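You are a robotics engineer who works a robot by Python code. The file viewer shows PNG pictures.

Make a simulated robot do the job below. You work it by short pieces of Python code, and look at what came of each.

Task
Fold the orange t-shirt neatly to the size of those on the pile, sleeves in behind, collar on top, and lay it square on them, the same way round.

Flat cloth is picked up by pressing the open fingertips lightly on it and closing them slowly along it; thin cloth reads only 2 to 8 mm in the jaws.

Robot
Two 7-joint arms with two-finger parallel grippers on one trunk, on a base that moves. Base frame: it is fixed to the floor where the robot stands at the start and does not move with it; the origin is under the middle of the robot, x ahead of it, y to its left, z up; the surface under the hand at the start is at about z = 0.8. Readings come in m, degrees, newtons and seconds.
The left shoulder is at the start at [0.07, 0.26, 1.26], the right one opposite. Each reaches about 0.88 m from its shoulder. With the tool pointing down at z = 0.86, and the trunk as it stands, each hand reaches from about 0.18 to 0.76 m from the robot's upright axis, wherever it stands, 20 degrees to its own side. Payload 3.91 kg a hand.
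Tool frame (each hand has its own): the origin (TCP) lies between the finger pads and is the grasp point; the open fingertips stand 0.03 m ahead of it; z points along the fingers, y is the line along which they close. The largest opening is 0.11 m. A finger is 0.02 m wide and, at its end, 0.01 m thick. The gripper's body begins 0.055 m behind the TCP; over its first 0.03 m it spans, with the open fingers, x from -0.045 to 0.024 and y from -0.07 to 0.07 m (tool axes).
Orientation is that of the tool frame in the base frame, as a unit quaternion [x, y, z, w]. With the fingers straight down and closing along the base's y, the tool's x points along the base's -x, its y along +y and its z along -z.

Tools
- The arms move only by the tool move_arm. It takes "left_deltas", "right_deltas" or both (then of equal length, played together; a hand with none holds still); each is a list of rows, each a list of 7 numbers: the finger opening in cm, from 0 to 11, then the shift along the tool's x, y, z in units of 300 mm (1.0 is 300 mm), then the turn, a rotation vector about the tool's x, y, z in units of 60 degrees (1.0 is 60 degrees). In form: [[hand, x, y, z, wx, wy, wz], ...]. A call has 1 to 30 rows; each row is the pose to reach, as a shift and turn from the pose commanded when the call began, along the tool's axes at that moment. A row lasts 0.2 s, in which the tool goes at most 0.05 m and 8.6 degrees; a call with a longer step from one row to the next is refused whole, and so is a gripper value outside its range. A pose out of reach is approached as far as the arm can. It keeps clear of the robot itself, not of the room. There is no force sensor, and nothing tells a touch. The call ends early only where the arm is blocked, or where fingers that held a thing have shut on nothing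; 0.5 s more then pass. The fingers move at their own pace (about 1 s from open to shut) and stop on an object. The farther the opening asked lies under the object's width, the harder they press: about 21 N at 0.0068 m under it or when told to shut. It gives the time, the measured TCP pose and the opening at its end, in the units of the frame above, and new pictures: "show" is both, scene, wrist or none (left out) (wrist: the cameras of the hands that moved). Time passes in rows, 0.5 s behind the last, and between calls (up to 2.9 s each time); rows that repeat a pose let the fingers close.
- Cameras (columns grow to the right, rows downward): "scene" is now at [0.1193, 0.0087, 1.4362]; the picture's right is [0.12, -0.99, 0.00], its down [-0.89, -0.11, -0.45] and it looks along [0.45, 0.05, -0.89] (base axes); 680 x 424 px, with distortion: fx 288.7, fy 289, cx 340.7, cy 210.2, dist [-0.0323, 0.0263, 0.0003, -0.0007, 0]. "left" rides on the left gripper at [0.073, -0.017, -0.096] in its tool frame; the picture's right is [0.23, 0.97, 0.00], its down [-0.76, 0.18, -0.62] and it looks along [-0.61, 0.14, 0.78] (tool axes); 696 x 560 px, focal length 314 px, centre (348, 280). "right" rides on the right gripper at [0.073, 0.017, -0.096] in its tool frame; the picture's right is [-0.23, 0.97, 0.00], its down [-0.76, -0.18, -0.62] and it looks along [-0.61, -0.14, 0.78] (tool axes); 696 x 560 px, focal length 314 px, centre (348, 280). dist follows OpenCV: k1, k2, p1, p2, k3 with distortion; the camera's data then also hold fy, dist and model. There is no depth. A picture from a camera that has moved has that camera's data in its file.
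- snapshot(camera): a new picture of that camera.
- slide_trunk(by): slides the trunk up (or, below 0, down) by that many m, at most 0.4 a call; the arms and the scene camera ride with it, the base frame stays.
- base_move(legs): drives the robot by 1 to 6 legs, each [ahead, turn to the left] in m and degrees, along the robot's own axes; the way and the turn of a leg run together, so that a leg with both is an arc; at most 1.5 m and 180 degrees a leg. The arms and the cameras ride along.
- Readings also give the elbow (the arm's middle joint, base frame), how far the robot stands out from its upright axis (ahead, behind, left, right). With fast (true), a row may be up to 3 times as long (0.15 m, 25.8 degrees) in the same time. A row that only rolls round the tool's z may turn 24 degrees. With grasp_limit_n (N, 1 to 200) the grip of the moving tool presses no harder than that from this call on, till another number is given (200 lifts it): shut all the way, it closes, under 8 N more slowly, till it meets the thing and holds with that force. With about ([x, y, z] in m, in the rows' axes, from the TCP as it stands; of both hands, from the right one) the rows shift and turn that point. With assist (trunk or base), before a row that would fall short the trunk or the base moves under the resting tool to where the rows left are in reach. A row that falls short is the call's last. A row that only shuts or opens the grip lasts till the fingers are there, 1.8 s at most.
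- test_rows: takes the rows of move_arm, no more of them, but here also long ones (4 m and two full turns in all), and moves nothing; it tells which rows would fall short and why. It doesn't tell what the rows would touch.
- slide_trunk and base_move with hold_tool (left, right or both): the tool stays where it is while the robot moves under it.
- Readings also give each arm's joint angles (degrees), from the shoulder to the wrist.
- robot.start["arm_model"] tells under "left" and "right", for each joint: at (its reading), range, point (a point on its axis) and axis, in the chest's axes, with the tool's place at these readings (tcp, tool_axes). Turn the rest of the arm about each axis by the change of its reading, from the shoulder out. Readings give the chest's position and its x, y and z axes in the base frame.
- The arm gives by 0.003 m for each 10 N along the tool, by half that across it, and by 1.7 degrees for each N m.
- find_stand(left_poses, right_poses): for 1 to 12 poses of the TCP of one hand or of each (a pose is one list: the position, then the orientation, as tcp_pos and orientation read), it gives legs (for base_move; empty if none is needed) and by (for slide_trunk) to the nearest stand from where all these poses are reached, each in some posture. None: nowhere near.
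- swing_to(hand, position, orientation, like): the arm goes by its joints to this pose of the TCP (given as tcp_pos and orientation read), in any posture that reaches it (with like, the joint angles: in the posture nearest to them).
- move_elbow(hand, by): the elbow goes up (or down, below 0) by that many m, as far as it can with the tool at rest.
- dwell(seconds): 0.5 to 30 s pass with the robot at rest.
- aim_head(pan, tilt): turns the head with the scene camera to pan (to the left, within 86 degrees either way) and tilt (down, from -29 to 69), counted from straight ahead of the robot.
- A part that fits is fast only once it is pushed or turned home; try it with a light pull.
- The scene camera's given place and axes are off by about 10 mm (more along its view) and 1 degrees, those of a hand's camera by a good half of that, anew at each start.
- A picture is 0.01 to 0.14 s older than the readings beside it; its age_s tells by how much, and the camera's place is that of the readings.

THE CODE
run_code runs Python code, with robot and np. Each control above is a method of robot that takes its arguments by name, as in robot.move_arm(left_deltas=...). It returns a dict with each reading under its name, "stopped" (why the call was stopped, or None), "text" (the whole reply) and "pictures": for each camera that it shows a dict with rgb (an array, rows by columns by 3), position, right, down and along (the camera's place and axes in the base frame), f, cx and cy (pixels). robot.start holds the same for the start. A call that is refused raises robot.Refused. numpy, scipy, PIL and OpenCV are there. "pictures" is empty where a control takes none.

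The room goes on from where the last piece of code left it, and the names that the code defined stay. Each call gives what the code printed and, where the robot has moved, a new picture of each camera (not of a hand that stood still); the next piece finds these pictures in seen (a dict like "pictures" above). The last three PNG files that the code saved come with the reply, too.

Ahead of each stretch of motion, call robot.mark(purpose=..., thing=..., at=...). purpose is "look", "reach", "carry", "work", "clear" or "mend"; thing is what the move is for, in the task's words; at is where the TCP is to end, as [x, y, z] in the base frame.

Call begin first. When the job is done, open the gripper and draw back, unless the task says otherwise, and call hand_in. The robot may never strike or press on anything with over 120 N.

Request:
begin()

```text
The code runs in /workdir/runs/start0.
t: 0.0
left_tcp_pos: [0.5052, 0.297, 1.1169]
left_orientation: [-0.001, 1.0, -0.001, 0.0]
left_width: 0.11
left_joint angles: [123.7, 37.8, -119.1, 108.1, -75.0, 22.6, 156.7]
left_elbow: [0.341, 0.471, 1.422]
right_tcp_pos: [0.4315, -0.151, 1.142]
right_orientation: [0.0, 1.0, 0.0, 0.0]
right_width: 0.11
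right_joint angles: [116.0, 24.5, -93.6, 121.4, -83.7, 23.9, -172.4]
right_elbow: [0.392, -0.389, 1.4139]
trunk travel left (down, up): [-0.77, 0.17]
robot x, y, heading: [0.0011, 0.0033, -0.2]
stands out: [0.56, 0.28, 0.55, 0.45]
chest position: [0.0003, 0.0001, 1.2594]
chest axes: [[1.0, 0.0, -0.0002], [0.0, 1.0, -0.0001], [0.0002, 0.0001, 1.0]]
head pan, tilt: [7.0, 63.3]
at 0 s; pictures: scene, right, left
```

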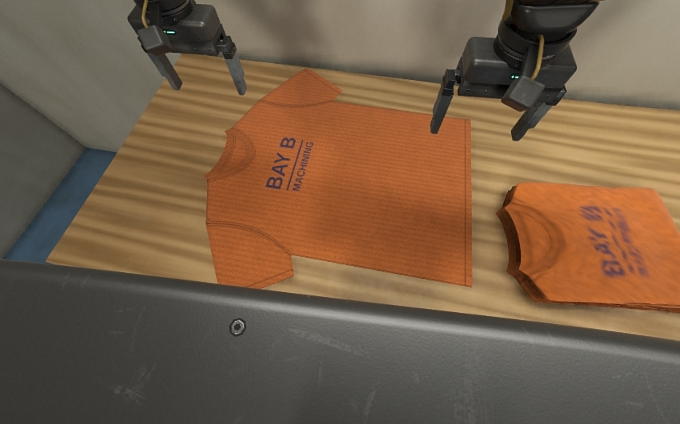

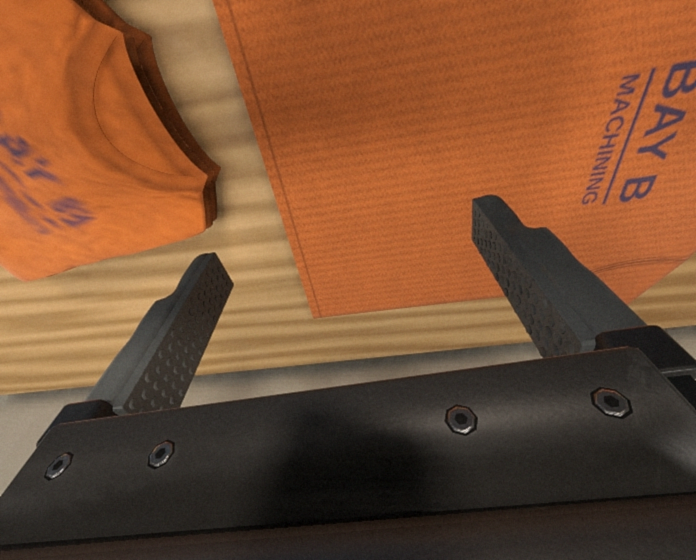

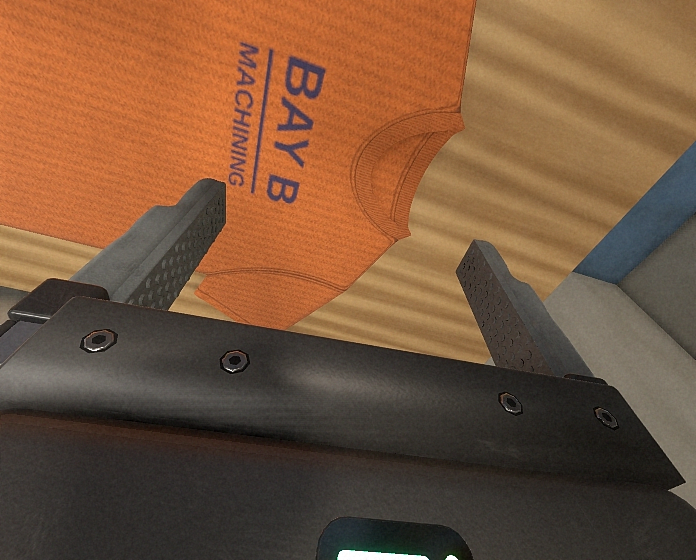

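```python
import cv2, json
from PIL import Image
print(robot.start.keys())
for k,v in robot.start['pictures'].items():
    print(k,{a:(b if a!='rgb' else b.shape) for a,b in v.items()})
print(robot.start['arm_model'])
S0=robot.start['pictures']
Image.fromarray(S0['scene']['rgb']).resize((2040,1272),Image.LANCZOS).save('s0.png')
print([m for m in dir(robot) if not m.startswith('_')])
```

```text
dict_keys(['stopped', 'text', 't', 'left_tcp_pos', 'left_orientation', 'left_width', 'left_joint angles', 'left_elbow', 'right_tcp_pos', 'right_orientation', 'right_width', 'right_joint angles', 'right_elbow', 'trunk travel left (down, up)', 'robot x, y, heading', 'stands out', 'chest position', 'chest axes', 'head pan, tilt', 'pictures', 'arm_model'])
scene {'position': array([0.1193, 0.0087, 1.4362]), 'right': array([ 1.222e-01, -9.925e-01,  1.000e-04]), 'down': array([-0.8869, -0.1092, -0.4489]), 'along': array([ 0.4455,  0.0548, -0.8936]), 'f': 288.7, 'cx': 340.7, 'cy': 210.2, 'fy': 289.0, 'dist': array([-0.0323,  0.0263,  0.0003, -0.0007,  0.    ]), 'model': 'radial', 'age_s': 0.031, 'rgb': (424, 680, 3)}
right {'position': array([ 0.3583, -0.1333,  1.2375]), 'right': array([ 0.2271,  0.9738, -0.0016]), 'down': array([ 0.7624, -0.1767,  0.6226]), 'along': array([ 0.606 , -0.1425, -0.7826]), 'f': 314.4, 'cx': 348.0, 'cy': 280.0, 'age_s': 0.035, 'rgb': (560, 696, 3)}
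left {'position': array([0.4326, 0.2792, 1.2126]), 'right': array([-0.2299,  0.9732, -0.0022]), 'down': array([0.7621, 0.1815, 0.6216]), 'along': array([ 0.6054,  0.1412, -0.7834]), 'f': 314.4, 'cx': 348.0, 'cy': 280.0, 'age_s': 0.033, 'rgb': (560, 696, 3)}
{'left': {'at': [123.69, 37.79, -119.08, 108.07, -74.97, 22.62, 156.65], 'range': [[-66.0, 170.0], [-23.0, 147.0], [-147.0, 147.0], [2.0, 144.0], [-84.0, 84.0], [-115.0, 115.0], [-172.0, 172.0]], 'point': [[0.0697, 0.1877, 0.0001], [0.0697, 0.26, 0.0001], [0.1444, 0.3296, 0.0499], [0.3407, 0.4704, 0.1627], [0.4774, 0.2854, 0.1194], [0.5048, 0.2971, 0.0478], [0.5047, 0.297, -0.0072]], 'axis': [[0.0, -1.0, -0.0001], [-0.5549, -0.0001, 0.8319], [-0.6575, -0.6127, -0.4386], [0.2372, 0.3842, -0.8923], [-0.8469, -0.3682, -0.3837], [-0.3981, 0.9173, -0.0015], [0.0003, 0.0018, 1.0]], 'slides': [False, False, False, False, False, False, False], 'tcp': [0.5047, 0.2968, -0.1422], 'tool_axes': [[-1.0, -0.002, 0.0003], [-0.002, 1.0, -0.0018], [-0.0003, -0.0018, -1.0]]}, 'right': {'at': [115.95, 24.49, -93.6, 121.44, -83.67, 23.89, -172.44], 'range': [[-66.0, 170.0], [-23.0, 147.0], [-147.0, 147.0], [2.0, 144.0], [-84.0, 84.0], [-115.0, 115.0], [-172.0, 172.0]], 'point': [[0.0697, -0.1879, 0.0001], [0.0697, -0.2603, 0.0001], [0.1626, -0.3073, 0.0453], [0.3917, -0.389, 0.1547], [0.3999, -0.1553, 0.1437], [0.431, -0.1512, 0.0728], [0.431, -0.1512, 0.0178]], 'axis': [[0.0, -1.0, -0.0001], [0.4378, 0.0001, -0.8991], [0.8182, -0.4146, 0.3984], [-0.4135, 0.0571, 0.9087], [0.9064, 0.12, 0.405], [-0.131, 0.9914, -0.0005], [0.0, -0.0005, -1.0]], 'slides': [False, False, False, False, False, False, False], 'tcp': [0.431, -0.1513, -0.1172], 'tool_axes': [[-1.0, 0.0005, 0.0], [0.0005, 1.0, -0.0005], [0.0, -0.0005, -1.0]]}}
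['Refused', 'start']
at 0 s; pictures: none, as the robot has not moved
```

View /workdir/runs/start0/s0.png

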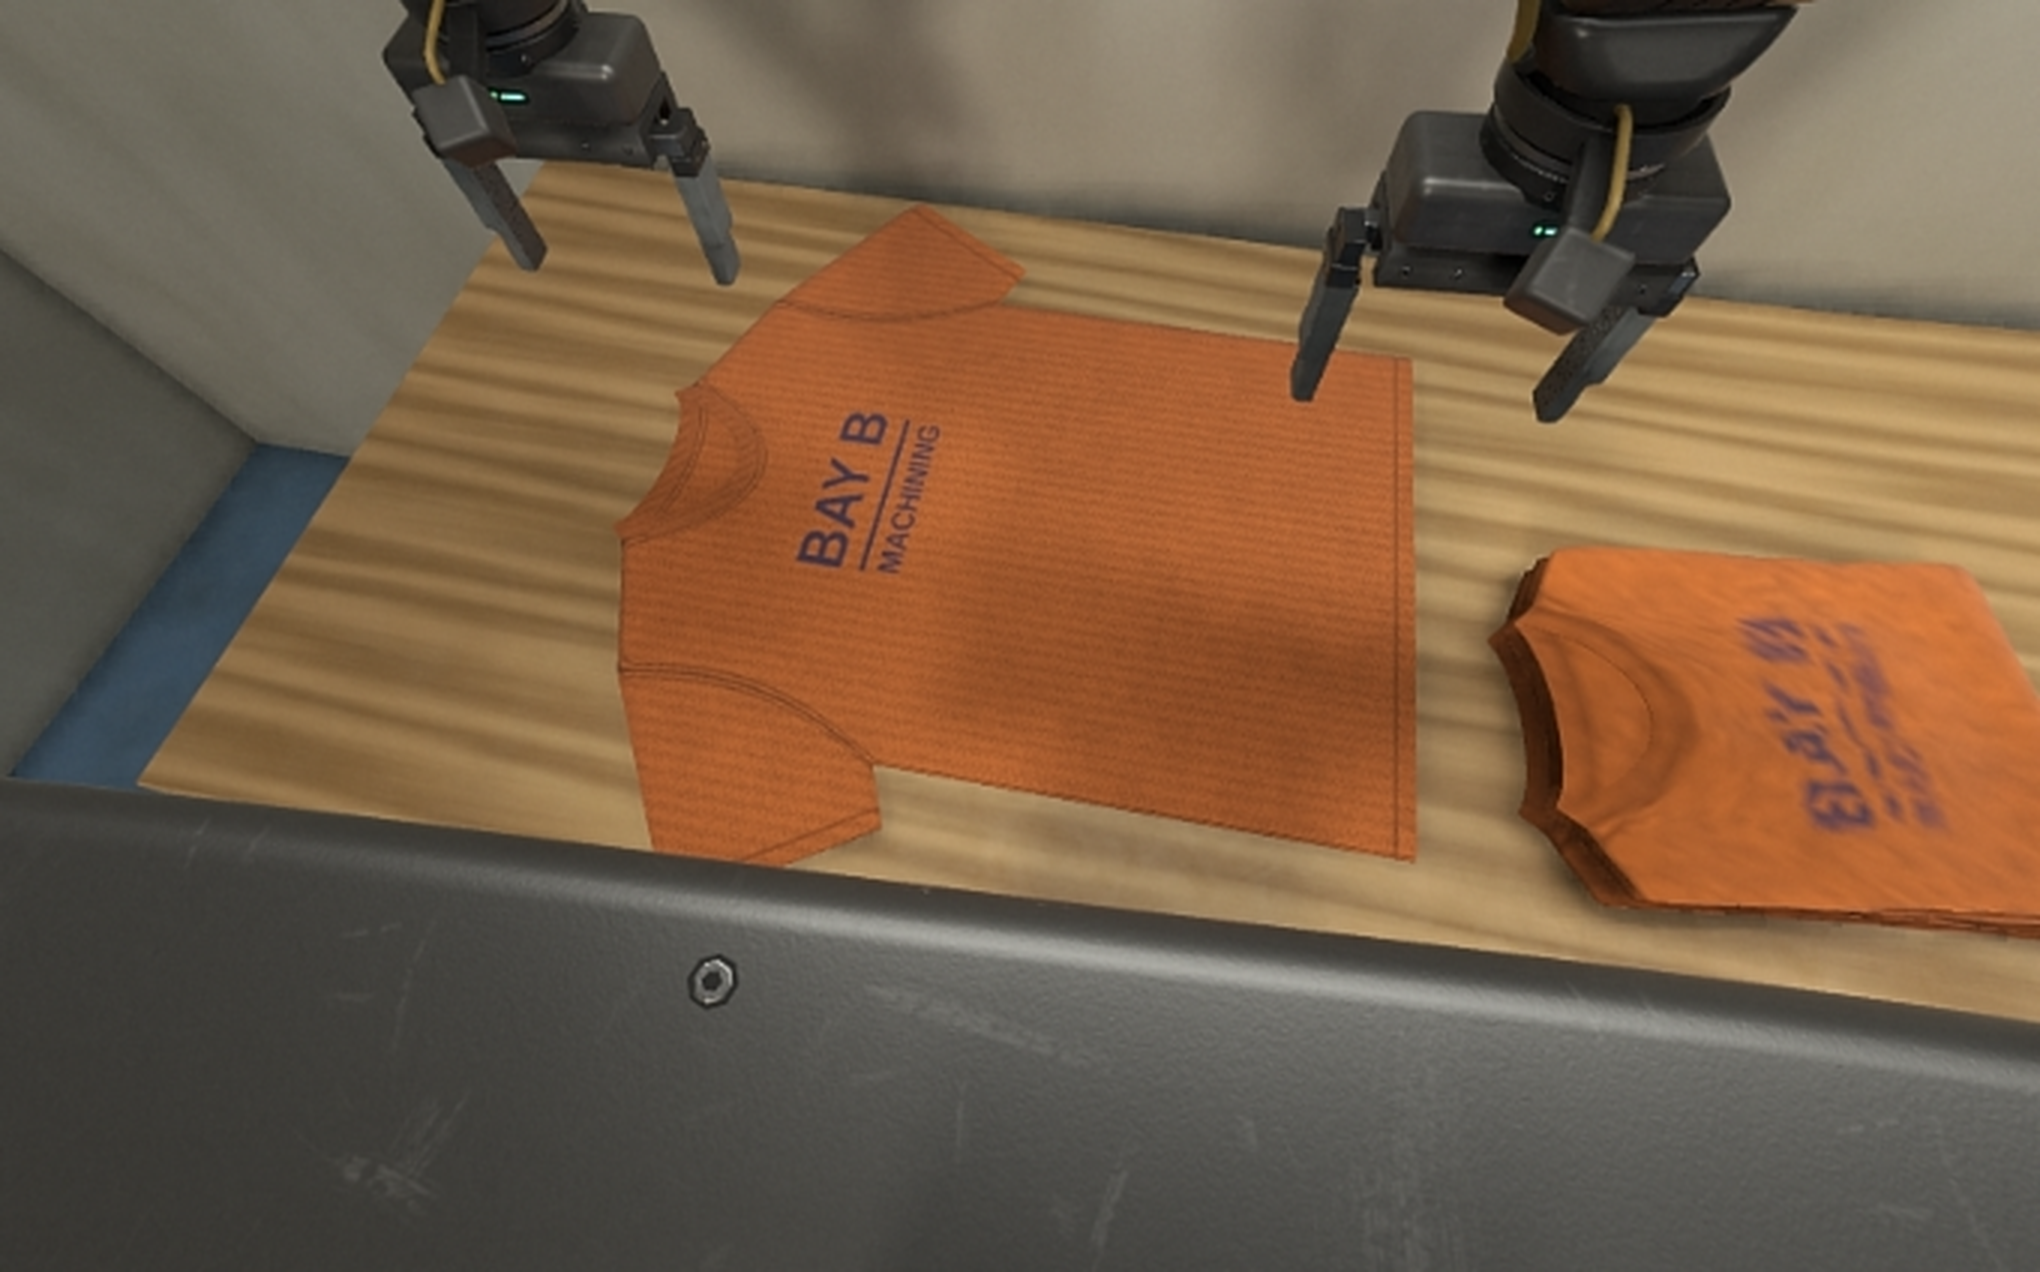

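```python
from scipy.spatial.transform import Rotation as Rot
def ray(c,u,v):
    fx=c['f']; fy=c.get('fy',fx)
    if 'dist' in c and c['dist'] is not None:
        K=np.array([[fx,0,c['cx']],[0,fy,c['cy']],[0,0,1.]])
        x,y=cv2.undistortPoints(np.array([[[u,v]]],float),K,np.array(c['dist'],float))[0,0]
    else: x,y=(u-c['cx'])/fx,(v-c['cy'])/fy
    d=np.array(c['along'])+x*np.array(c['right'])+y*np.array(c['down'])
    return np.array(c['position']),d/np.linalg.norm(d)
def onz(c,u,v,z):
    o,d=ray(c,u,v); return o+d*(z-o[2])/d[2]
def proj(c,P):
    P=np.asarray(P,float)-np.array(c['position'])
    Z=P@np.array(c['along']); x=P@np.array(c['right'])/Z; y=P@np.array(c['down'])/Z
    fx=c['f']; fy=c.get('fy',fx)
    if 'dist' in c and c['dist'] is not None:
        k1,k2,p1,p2,k3=c['dist']; r2=x*x+y*y; s=1+k1*r2+k2*r2**2+k3*r2**3
        x,y=x*s+2*p1*x*y+p2*(r2+2*x*x), y*s+p1*(r2+2*y*y)+2*p2*x*y
    u=fx*x+c['cx']; v=fy*y+c['cy']
    u=np.where(Z>0.01,u,-1e4)
    return np.stack([u,v],-1)
def tri(obs):
    A=np.zeros((3,3));b=np.zeros(3);L=[]
    for c,u,v in obs:
        o,d=ray(c,u,v);M=np.eye(3)-np.outer(d,d);A+=M;b+=M@o;L.append((o,M))
    p=np.linalg.solve(A,b);return p,[round(float(np.linalg.norm(M@(p-o))),4) for o,M in L]
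def ortho(c,z,x0=0.1,x1=1.0,y0=-0.8,y1=0.7,s=1000,grid=True,name=None):
    xs=np.arange(x1,x0,-1/s); ys=np.arange(y1,y0,-1/s)
    X,Y=np.meshgrid(xs,ys,indexing='ij')
    uv=proj(c,np.stack([X,Y,np.full_like(X,z)],-1)).astype(np.float32)
    im=cv2.remap(np.ascontiguousarray(c['rgb']),uv[...,0],uv[...,1],cv2.INTER_CUBIC)
    if grid:
        ov=im.copy()
        for x in np.arange(np.ceil(x0*10)/10,x1,0.1):
            r=int(round((x1-x)*s)); cv2.line(ov,(0,r),(im.shape[1],r),(0,255,255),1); cv2.putText(im,'%.1f'%x,(2,r-3),0,0.5,(255,255,255),1);cv2.putText(ov,'%.1f'%x,(2,r-3),0,0.5,(255,255,255),1)
        for y in np.arange(np.ceil(y0*10)/10,y1,0.1):
            q=int(round((y1-y)*s)); cv2.line(ov,(q,0),(q,im.shape[0]),(0,255,255),1); cv2.putText(im,'%.1f'%y,(q+2,14),0,0.5,(255,255,255),1);cv2.putText(ov,'%.1f'%y,(q+2,14),0,0.5,(255,255,255),1)
        im=cv2.addWeighted(im,0.65,ov,0.35,0)
    if name: Image.fromarray(im).save(name)
    return im
np.set_printoptions(precision=4,suppress=True)
sc,L0,R0=S0['scene'],S0['left'],S0['right']
print('hem far',tri([(sc,1411/3-.33,360/3-.33),(R0,314,318)]))
print('collar near',tri([(sc,614/3-.33,524/3-.33),(L0,464,127)]))
print('collar far',tri([(sc,677/3-.33,392/3-.33),(L0,410,236)]))
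print('sleeve far',tri([(sc,1025/3-.33,272/3-.33),(L0,195,290)]))
print('rule near',tri([(sc,860/3-.33,570/3-.33),(L0,271,49),(R0,653,68)]))
print('rule far',tri([(sc,908/3-.33,421/3-.33),(L0,252,193),(R0,604,203)]))
ortho(sc,0.8,name='o_sc.png');ortho(L0,0.8,name='o_l.png');ortho(R0,0.8,name='o_r.png');
```

```text
hem far (array([ 0.7973, -0.306 ,  0.7802]), [0.0031, 0.0031])
collar near (array([0.4932, 0.4262, 0.8024]), [0.0091, 0.0091])
collar far (array([0.6629, 0.4268, 0.78  ]), [0.0072, 0.0072])
sleeve far (array([0.8453, 0.098 , 0.7982]), [0.0071, 0.0071])
rule near (array([0.4708, 0.1977, 0.8036]), [0.0075, 0.007, 0.0009])
rule far (array([0.6372, 0.1863, 0.8023]), [0.006, 0.0058, 0.0024])
at 0 s; pictures: o_sc.png, o_l.png, o_r.png
```

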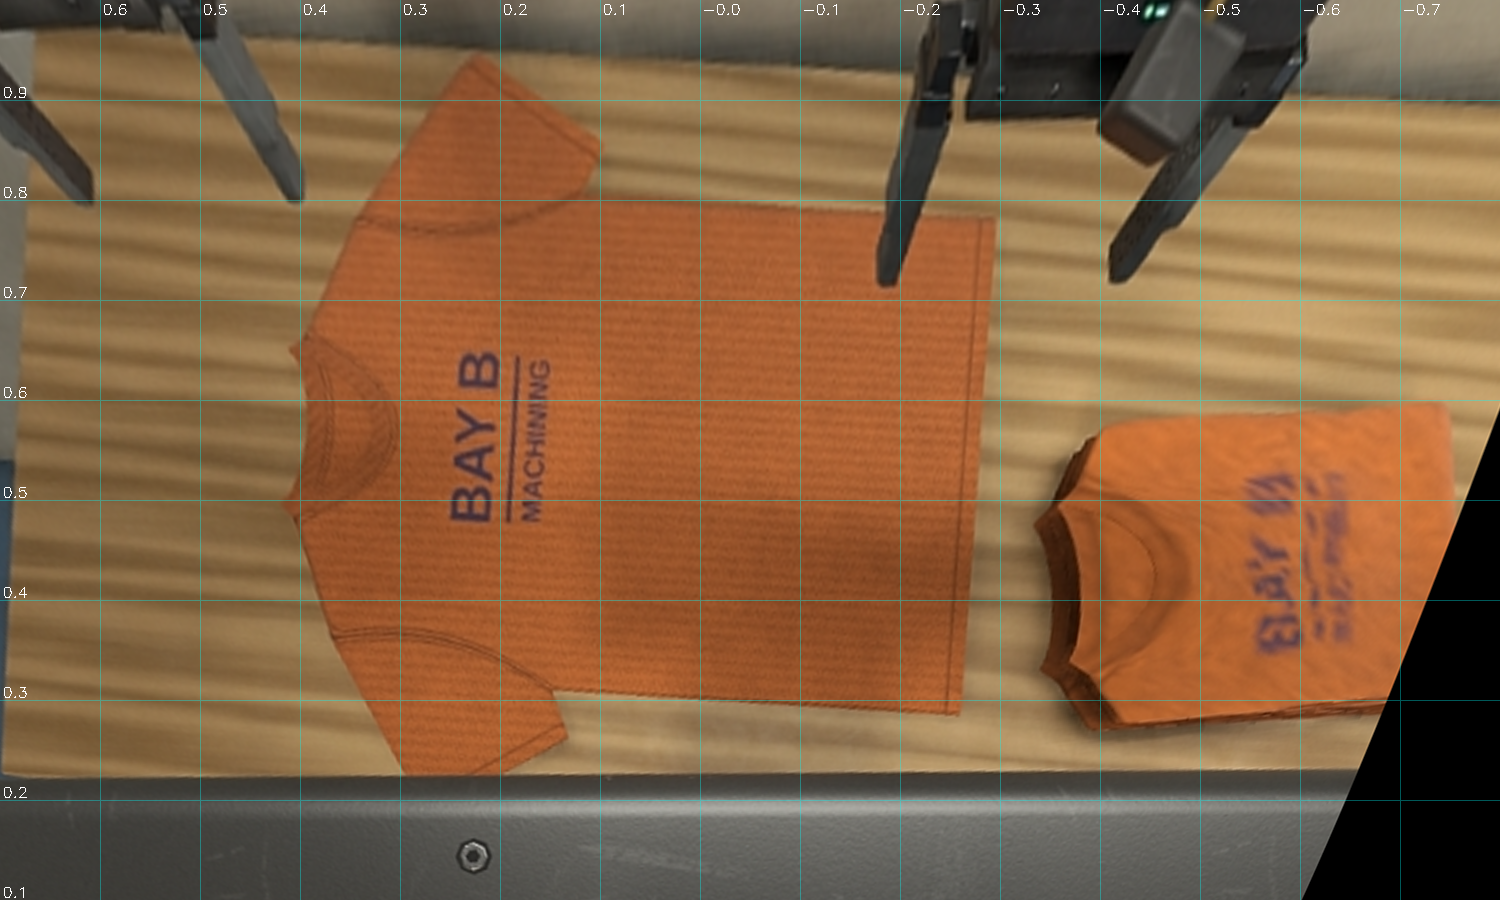

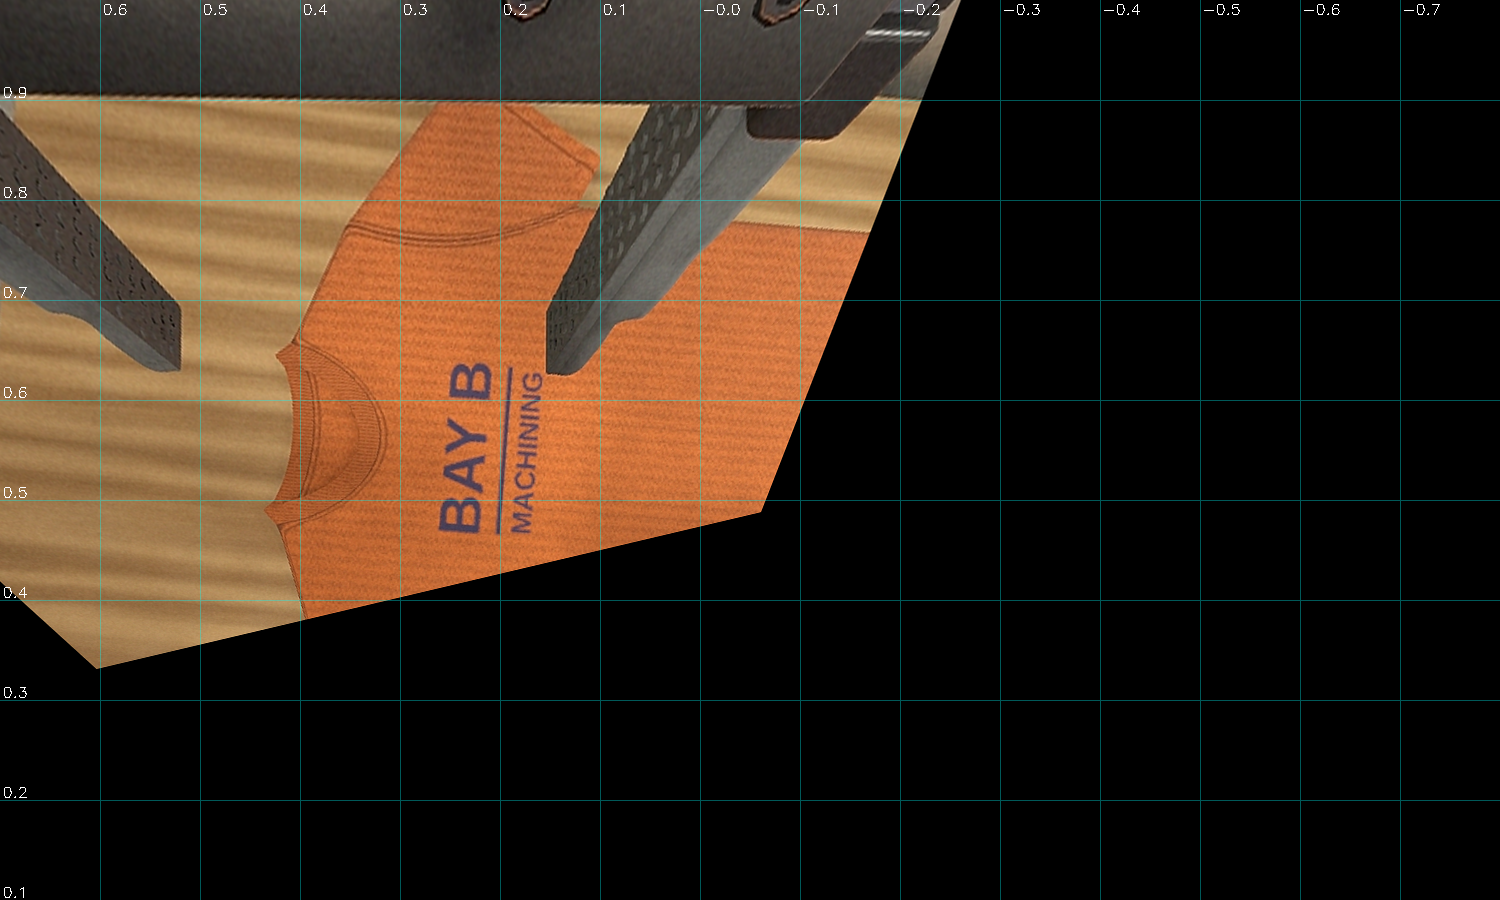

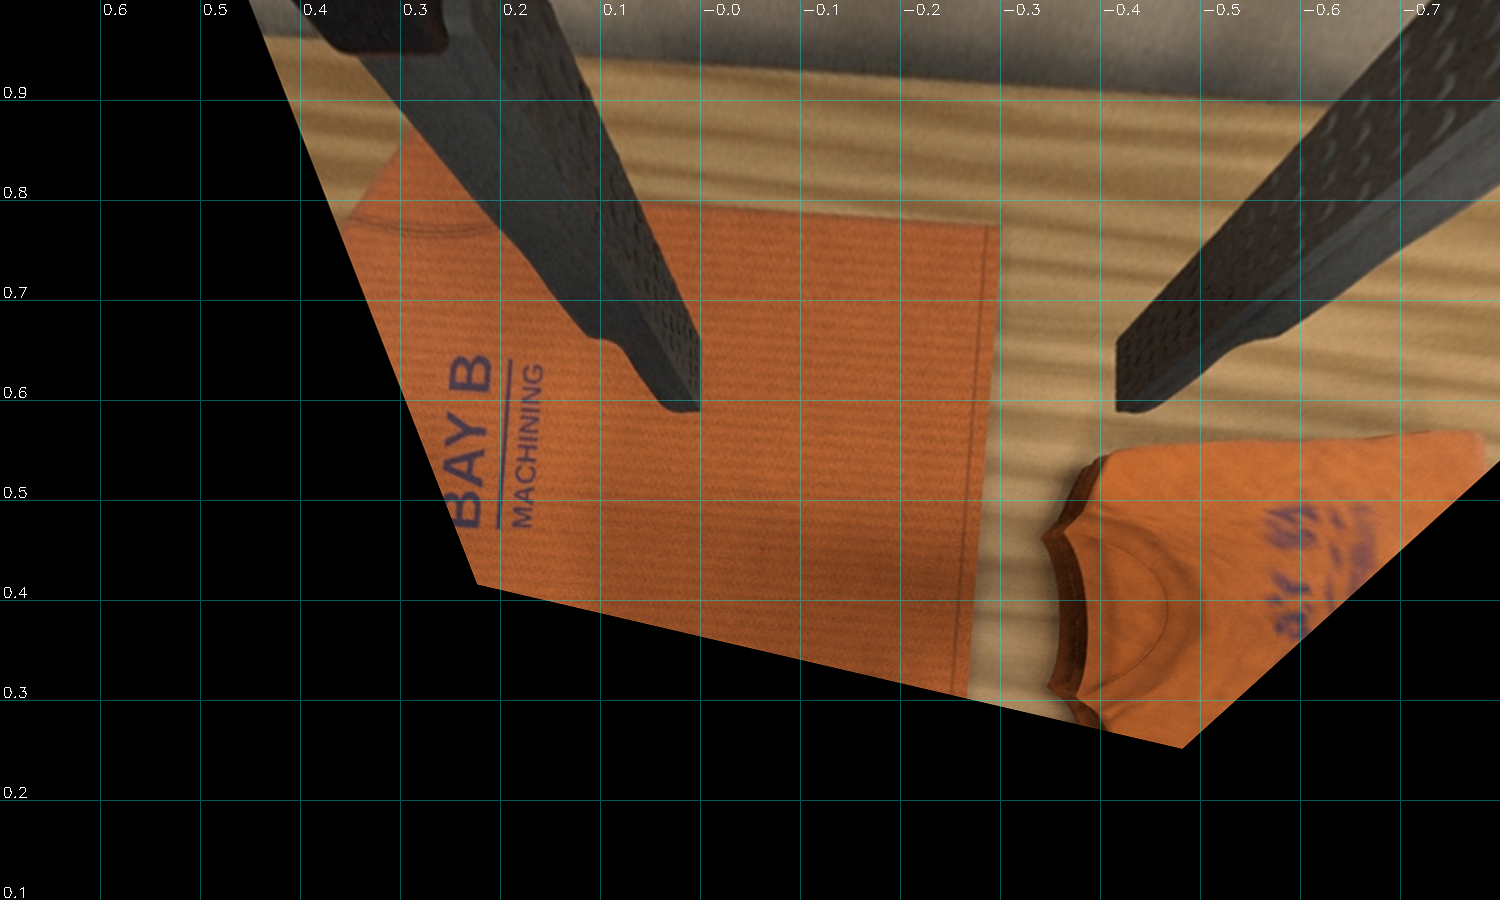

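```python
robot.mark(purpose='look',thing='the pile',at=[0.43,-0.15,1.14])
r=robot.aim_head(pan=-35,tilt=58)
print(r['text'])
sc1=r['pictures']['scene']
Image.fromarray(sc1['rgb']).resize((2040,1272),Image.LANCZOS).save('s1.png')
ortho(sc1,0.8,y0=-1.2,y1=0.4,name='o_sc.png');
```

```text
t: 1.5
left_tcp_pos: [0.5052, 0.297, 1.1169]
left_orientation: [-0.001, 1.0, -0.001, 0.0]
left_width: 0.11
left_joint angles: [123.7, 37.8, -119.1, 108.1, -75.0, 22.6, 156.7]
left_elbow: [0.341, 0.471, 1.422]
right_tcp_pos: [0.4315, -0.1511, 1.142]
right_orientation: [0.0, 1.0, 0.0, 0.0]
right_width: 0.11
right_joint angles: [116.0, 24.5, -93.6, 121.4, -83.7, 23.9, -172.4]
right_elbow: [0.392, -0.389, 1.4139]
trunk travel left (down, up): [-0.77, 0.17]
robot x, y, heading: [0.0011, 0.0033, -0.2]
stands out: [0.56, 0.28, 0.55, 0.45]
chest position: [0.0003, 0.0001, 1.2594]
chest axes: [[1.0, 0.0, -0.0002], [0.0, 1.0, -0.0001], [0.0002, 0.0001, 1.0]]
head pan, tilt: [-34.9, 58.0]
at 1 s; pictures: scene, o_sc.png
```

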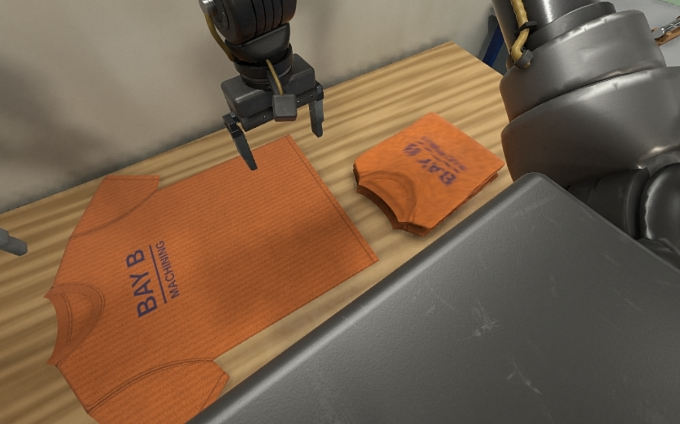

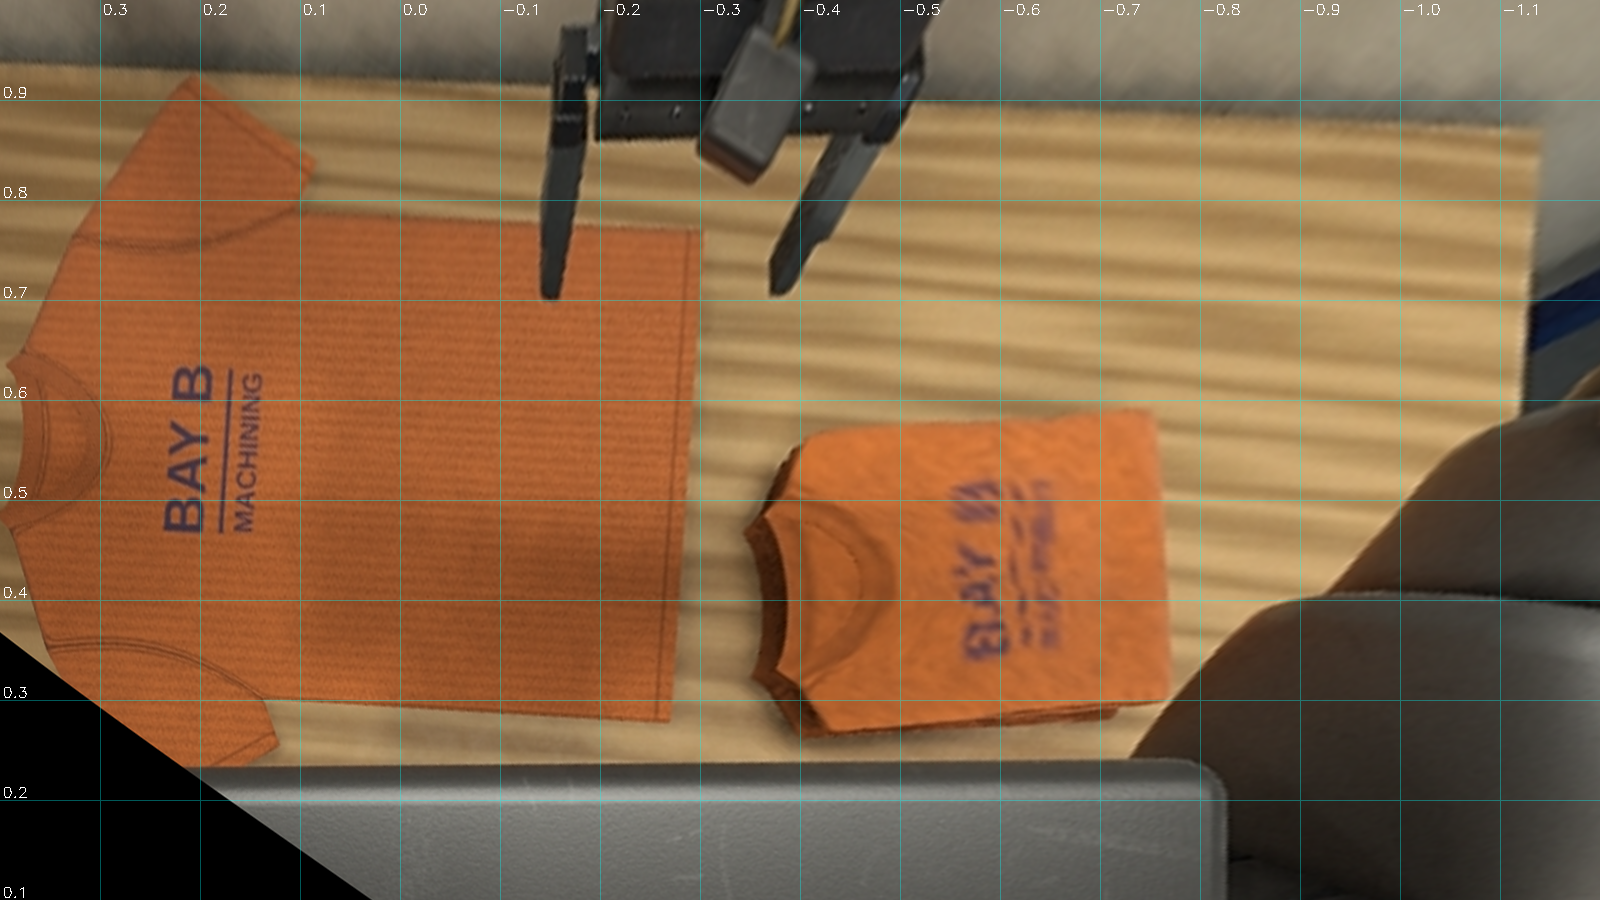

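View /workdir/runs/start0/s1.png

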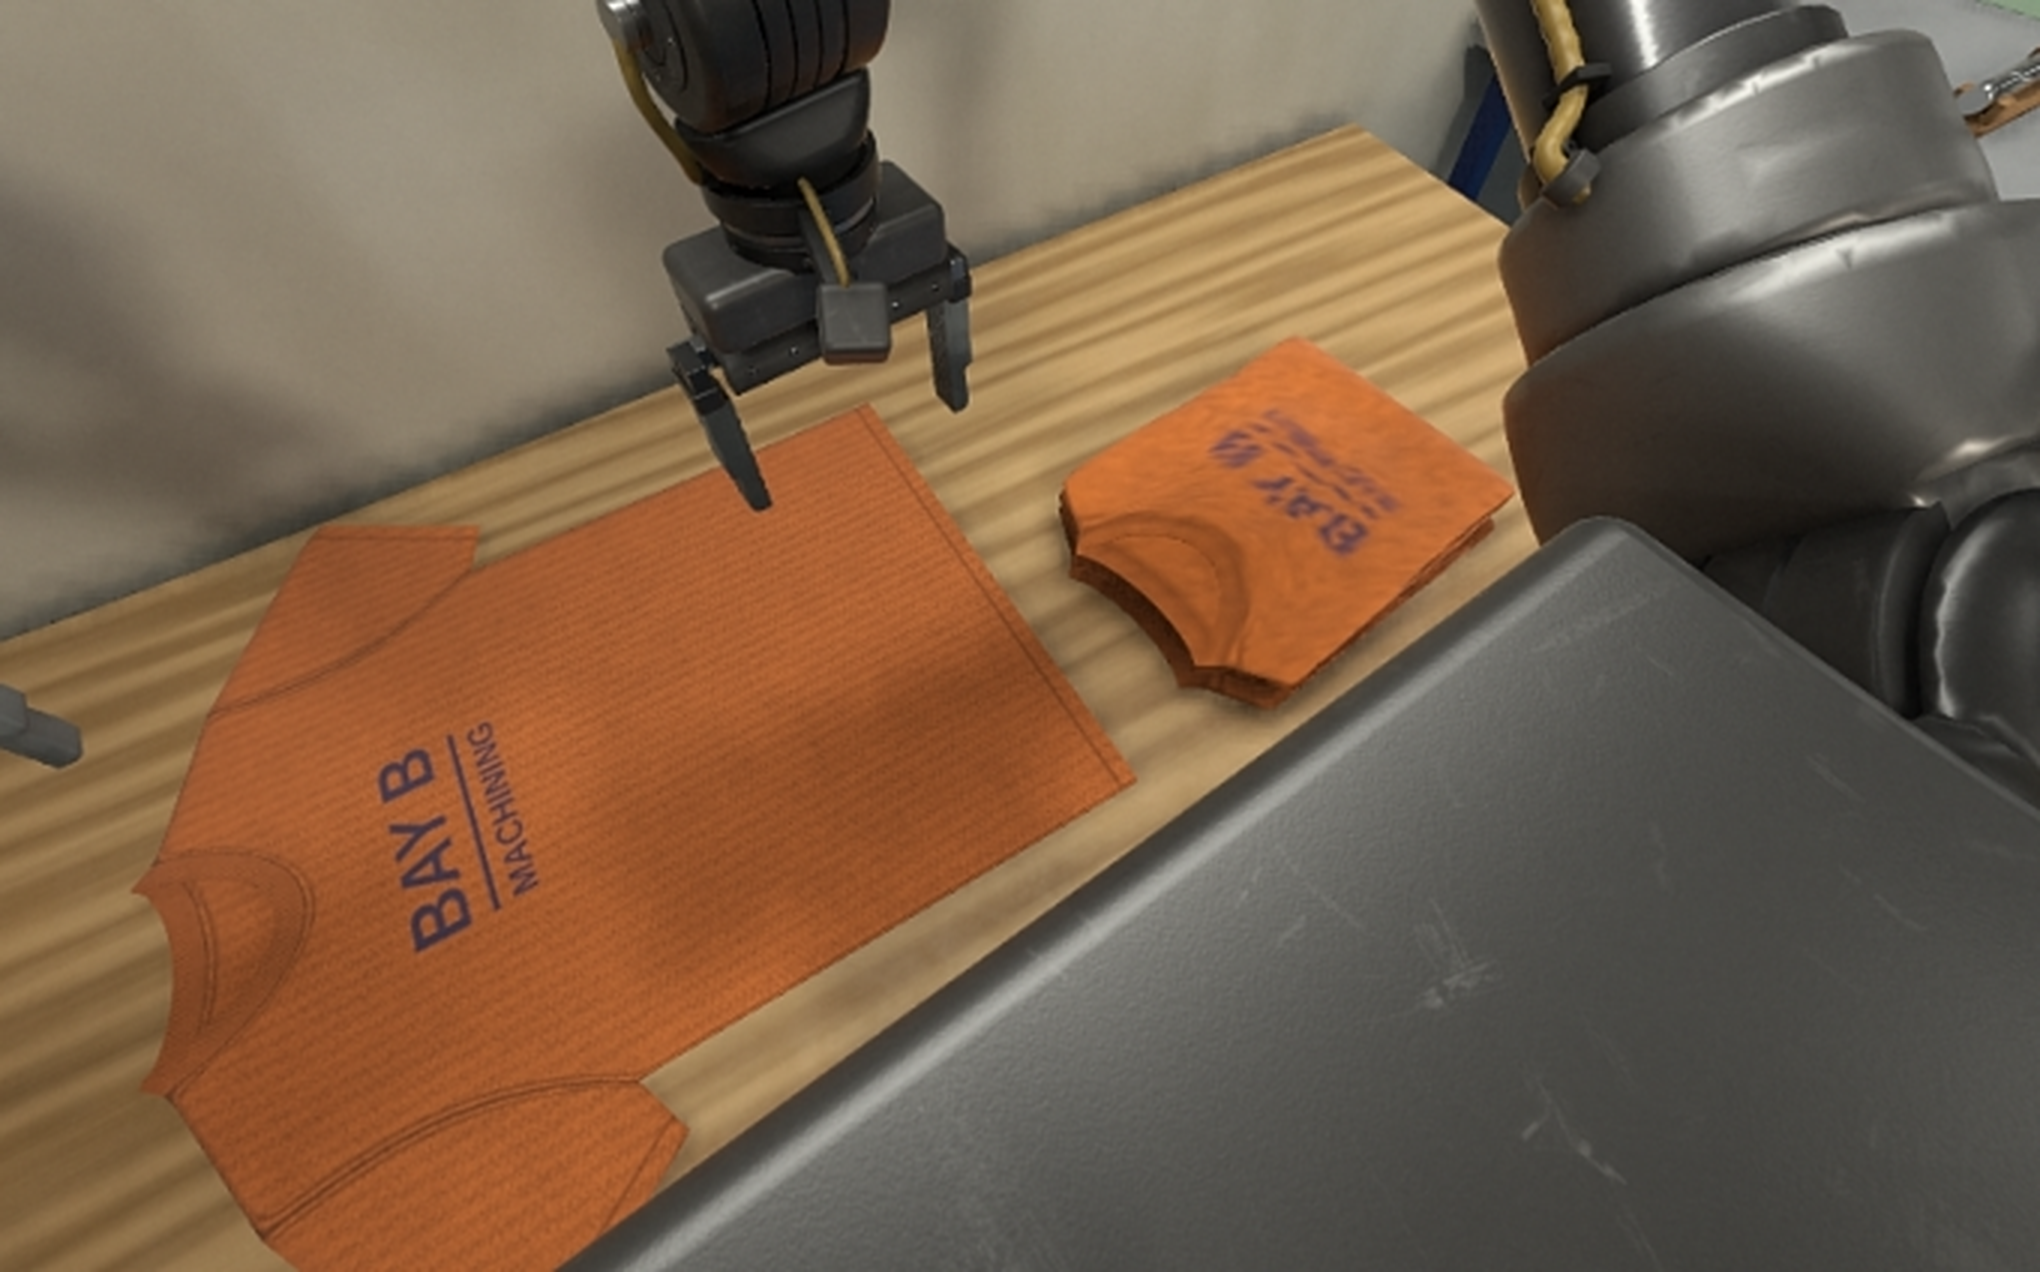

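```python
import time,os,sys
print(os.cpu_count())
def crop(c,u,v,w=40,h=40,k=8,marks=()):
    im=c['rgb'] if isinstance(c,dict) else c
    u0,v0=int(u-w),int(v-h)
    M=np.array([[k,0,-k*u0+(k-1)/2],[0,k,-k*v0+(k-1)/2]],float)
    o=cv2.warpAffine(np.ascontiguousarray(im),M,(2*w*k,2*h*k),flags=cv2.INTER_CUBIC)
    for a in range((u0//10+1)*10,u0+2*w,10):
        q=int((a-u0)*k+k/2);cv2.line(o,(q,0),(q,8),(0,255,255),1);cv2.putText(o,str(a),(q-12,20),0,0.35,(0,255,255),1)
    for a in range((v0//10+1)*10,v0+2*h,10):
        q=int((a-v0)*k+k/2);cv2.line(o,(0,q),(8,q),(0,255,255),1);cv2.putText(o,str(a),(10,q+4),0,0.35,(0,255,255),1)
    for m in marks:
        cv2.circle(o,(int((m[0]-u0)*k+k/2),int((m[1]-v0)*k+k/2)),3,(0,255,0),1)
    return o
def Rm(q): return Rot.from_quat(q).as_matrix()
def tipcorners(r,h,w=None):
    p=np.array(r[h+'_tcp_pos']);R=Rm(r[h+'_orientation']);w=r[h+'_width'] if w is None else w
    return np.array([p+R@np.array([sx*0.01,sy*(w/2+t),0.03]) for sy in(-1,1) for sx in(-1,1) for t in (0,0.01)])
st=robot.start
tl,tr=tipcorners(st,'left'),tipcorners(st,'right')
a=[]
for c,T in((sc,tl[:4]),(sc,tl[4:]),(sc,tr[:4]),(sc,tr[4:]),(sc1,tr[:4]),(sc1,tr[4:])):
    m=proj(c,T);u,v=m.mean(0);a.append(crop(c,u,v,20,20,12,m))
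Image.fromarray(np.vstack([np.hstack(a[:3]),np.hstack(a[3:])])).save('c1.png')
a=[]
for c,T in((L0,tl[:4]),(L0,tl[4:]),(R0,tr[:4]),(R0,tr[4:])):
    m=proj(c,T);u,v=m.mean(0);a.append(crop(c,u,v,40,40,8,m));print(m)
Image.fromarray(np.vstack([np.hstack(a[:2]),np.hstack(a[2:])])).save('c2.png')
import importlib
for m in ('numba','mujoco','torch','matplotlib','skimage'):
    print(m,importlib.util.find_spec(m) is not None)
```

```text
2
[[227.29   232.1546]
 [204.4946 227.7137]
 [227.0697 191.1597]
 [202.1425 185.8564]]
[[451.2117 275.7784]
 [469.4096 279.3237]
 [469.5102 242.7393]
 [489.0219 246.8904]]
[[245.768  276.3249]
 [227.5911 279.8206]
 [227.6094 243.3819]
 [208.1214 247.4798]]
[[469.5704 233.2842]
 [492.368  228.8999]
 [469.9167 192.4294]
 [494.8471 187.187 ]]
numba False
mujoco True
torch False
matplotlib False
skimage False
at 1 s; pictures: c1.png, c2.png
```

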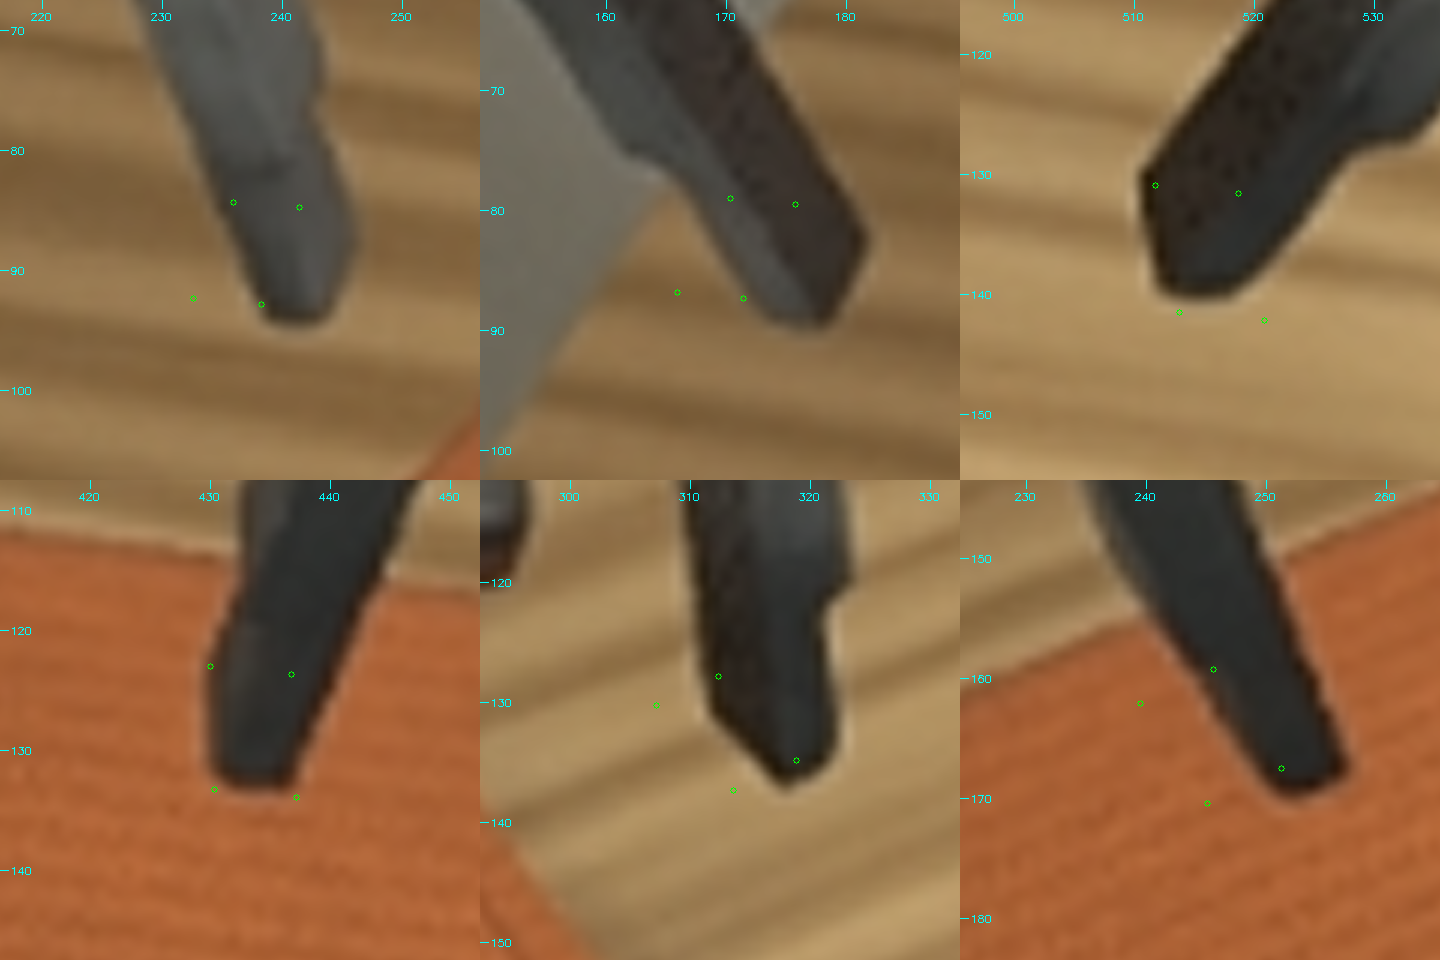

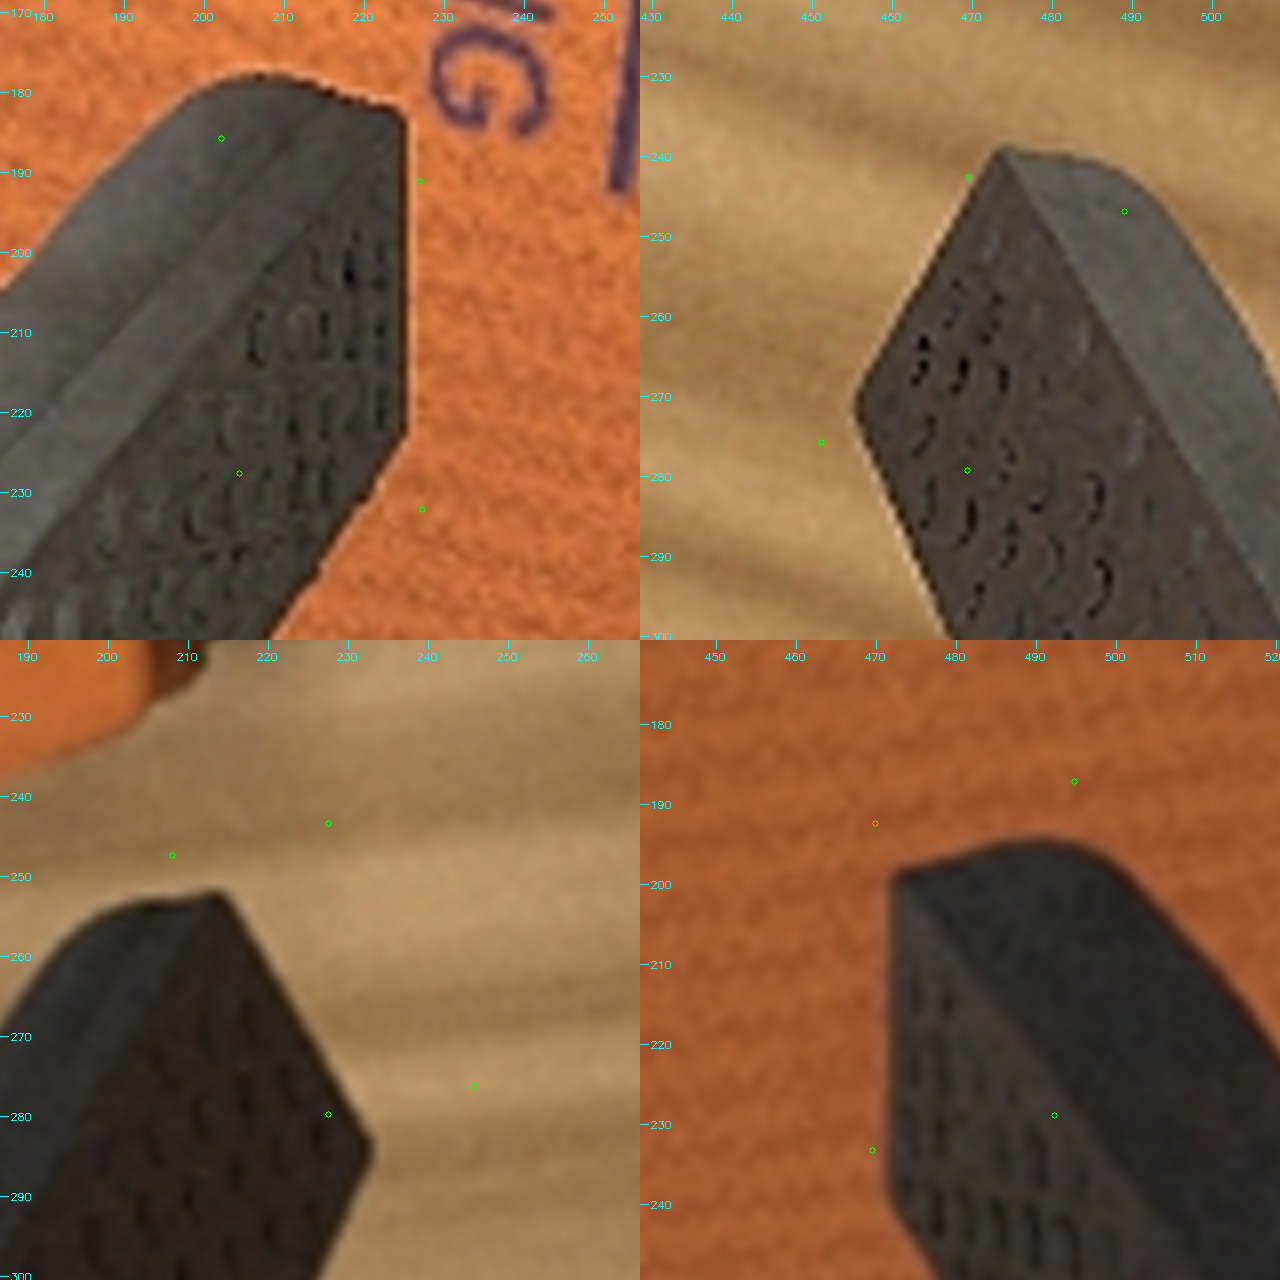

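```python
from scipy.optimize import least_squares
CAL={'scene':np.zeros(6),'left':np.zeros(6),'right':np.zeros(6)}
def fix(c,e):
    A=np.array([c['right'],c['down'],c['along']]).T
    U,_,Vt=np.linalg.svd(A);A=U@Vt
    A2=A@Rot.from_rotvec(e[3:]).as_matrix()
    d=dict(c);d['position']=np.array(c['position'])+A@e[:3];d['right'],d['down'],d['along']=A2.T
    return d
def patch(c,P,half,res):
    g=np.arange(-half,half+1)*res
    X,Y=np.meshgrid(P[0]-g,P[1]-g,indexing='ij')
    uv=proj(c,np.stack([X,Y,np.full_like(X,P[2])],-1)).astype(np.float32)
    ok=(uv[...,0]>1)&(uv[...,0]<c['rgb'].shape[1]-2)&(uv[...,1]>1)&(uv[...,1]<c['rgb'].shape[0]-2)
    im=cv2.remap(np.ascontiguousarray(c['rgb']),uv[...,0],uv[...,1],cv2.INTER_CUBIC).astype(np.float32)
    return im,ok
def feat(im,sig):
    im=cv2.GaussianBlur(im,(0,0),sig)
    return np.log(im+10)
def match(ca,cb,P,half=22,srch=30,res=0.001,sig=1.5):
    a,oka=patch(ca,P,half,res);b,okb=patch(cb,P,half+srch,res)
    if not oka.all(): return None
    s=cv2.matchTemplate(feat(b,sig),feat(a,sig),cv2.TM_CCOEFF_NORMED)
    i,j=np.unravel_index(s.argmax(),s.shape)
    if i in(0,s.shape[0]-1) or j in(0,s.shape[1]-1): return None
    if not okb[i:i+2*half+1,j:j+2*half+1].all(): return None
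    di=0.5*(s[i-1,j]-s[i+1,j])/(s[i-1,j]-2*s[i,j]+s[i+1,j]);dj=0.5*(s[i,j-1]-s[i,j+1])/(s[i,j-1]-2*s[i,j]+s[i,j+1])
    Q=np.array([P[0]-(i+di-srch)*res,P[1]-(j+dj-srch)*res,P[2]])
    return proj(cb,Q),float(s[i,j])
PICS={'sc':('scene',sc),'sc1':('scene',sc1),'L0':('left',L0),'R0':('right',R0)}
seeds={'hemfar':(0.783,-0.296),'hemnear':(0.286,-0.258),'colN':(0.494,0.416),'colF':(0.652,0.410),'slFlow':(0.845,0.101),'slFtip':(0.946,0.226),'pitF':(0.803,0.115),'pitN':(0.311,0.146),'slNlow':(0.263,0.133),
 'shN':(0.363,0.369),'shF':(0.782,0.342),'B1':(0.497,0.228),'A':(0.54,0.222),'B2':(0.63,0.22),'M':(0.493,0.175),'H':(0.55,0.17),'G':(0.625,0.168),'Y':(0.575,0.225)}
OBS=[]
for n,(x,y) in seeds.items():
    P=np.array([x,y,0.8]);o=[('sc',proj(sc,P))]
    for k in('sc1','L0','R0'):
        m=match(sc,PICS[k][1],P)
        if m and m[1]>0.88:o.append((k,m[0]))
        print(n,k,None if m is None else (np.round(m[0],1),round(m[1],2)),end=' | ')
    print()
    if len(o)>1:OBS.append((n,P,o))
```

```text
hemfar sc1 (array([289.1, 133.6]), 0.99) | hemfar L0 None | hemfar R0 (array([312.7, 318.2]), 0.98) | 
hemnear sc1 (array([378.3, 259.9]), 1.0) | hemnear L0 None | hemnear R0 None | 
colN sc1 (array([ 48.4, 362.8]), 0.98) | colN L0 (array([462. , 124.5]), 0.96) | colN R0 None | 
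colF sc1 (array([ 43.9, 295.6]), 0.99) | colF L0 (array([408.9, 235.3]), 0.98) | colF R0 None | 
slFlow sc1 (array([159. , 178.1]), 0.99) | slFlow L0 (array([200.8, 291.8]), 0.8) | slFlow R0 (array([516.1, 309. ]), 0.48) | 
slFtip sc1 (array([105.6, 175.5]), 0.99) | slFtip L0 (array([264. , 336.8]), 0.53) | slFtip R0 None | 
pitF sc1 (array([158.3, 189.9]), 0.99) | pitF L0 (array([211.9, 273.9]), 0.5) | pitF R0 None | 
pitN sc1 (array([213.5, 358.4]), 0.99) | pitN L0 None | pitN R0 None | 
slNlow sc1 (array([228.5, 375.7]), 0.96) | slNlow L0 None | slNlow R0 None | 
shN sc1 None | shN L0 None | shN R0 None | 
shF sc1 (array([ 69.9, 237.5]), 0.99) | shF L0 (array([343.2, 290. ]), 0.97) | shF R0 None | 
B1 sc1 (array([146.8, 304.9]), 0.97) | B1 L0 (array([302.3,  79.5]), 0.84) | B1 R0 None | 
A sc1 (array([144.4, 287.6]), 0.98) | A L0 (array([291.5, 119.5]), 0.88) | A R0 (array([661.8, 120.3]), 0.89) | 
B2 sc1 (array([135.3, 257.1]), 0.95) | B2 L0 (array([280.8, 189.8]), 0.84) | B2 R0 (array([635. , 188.9]), 0.85) | 
M sc1 (array([171.1, 292.7]), 0.94) | M L0 (array([253.4,  60.5]), 0.81) | M R0 (array([632.5,  86.4]), 0.81) | 
H sc1 (array([165.7, 271.7]), 0.93) | H L0 (array([246. , 116.2]), 0.79) | H R0 (array([613.3, 138.1]), 0.81) | 
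G sc1 (array([157.3, 247.4]), 0.94) | G L0 (array([241.8, 176.4]), 0.77) | G R0 (array([596., 193.]), 0.81) | 
Y sc1 (array([139. , 276.3]), 0.97) | Y L0 (array([289.9, 149.9]), 0.85) | Y R0 (array([653.6, 148.5]), 0.87) |
at 1 s; pictures: none, as the robot has not moved
```

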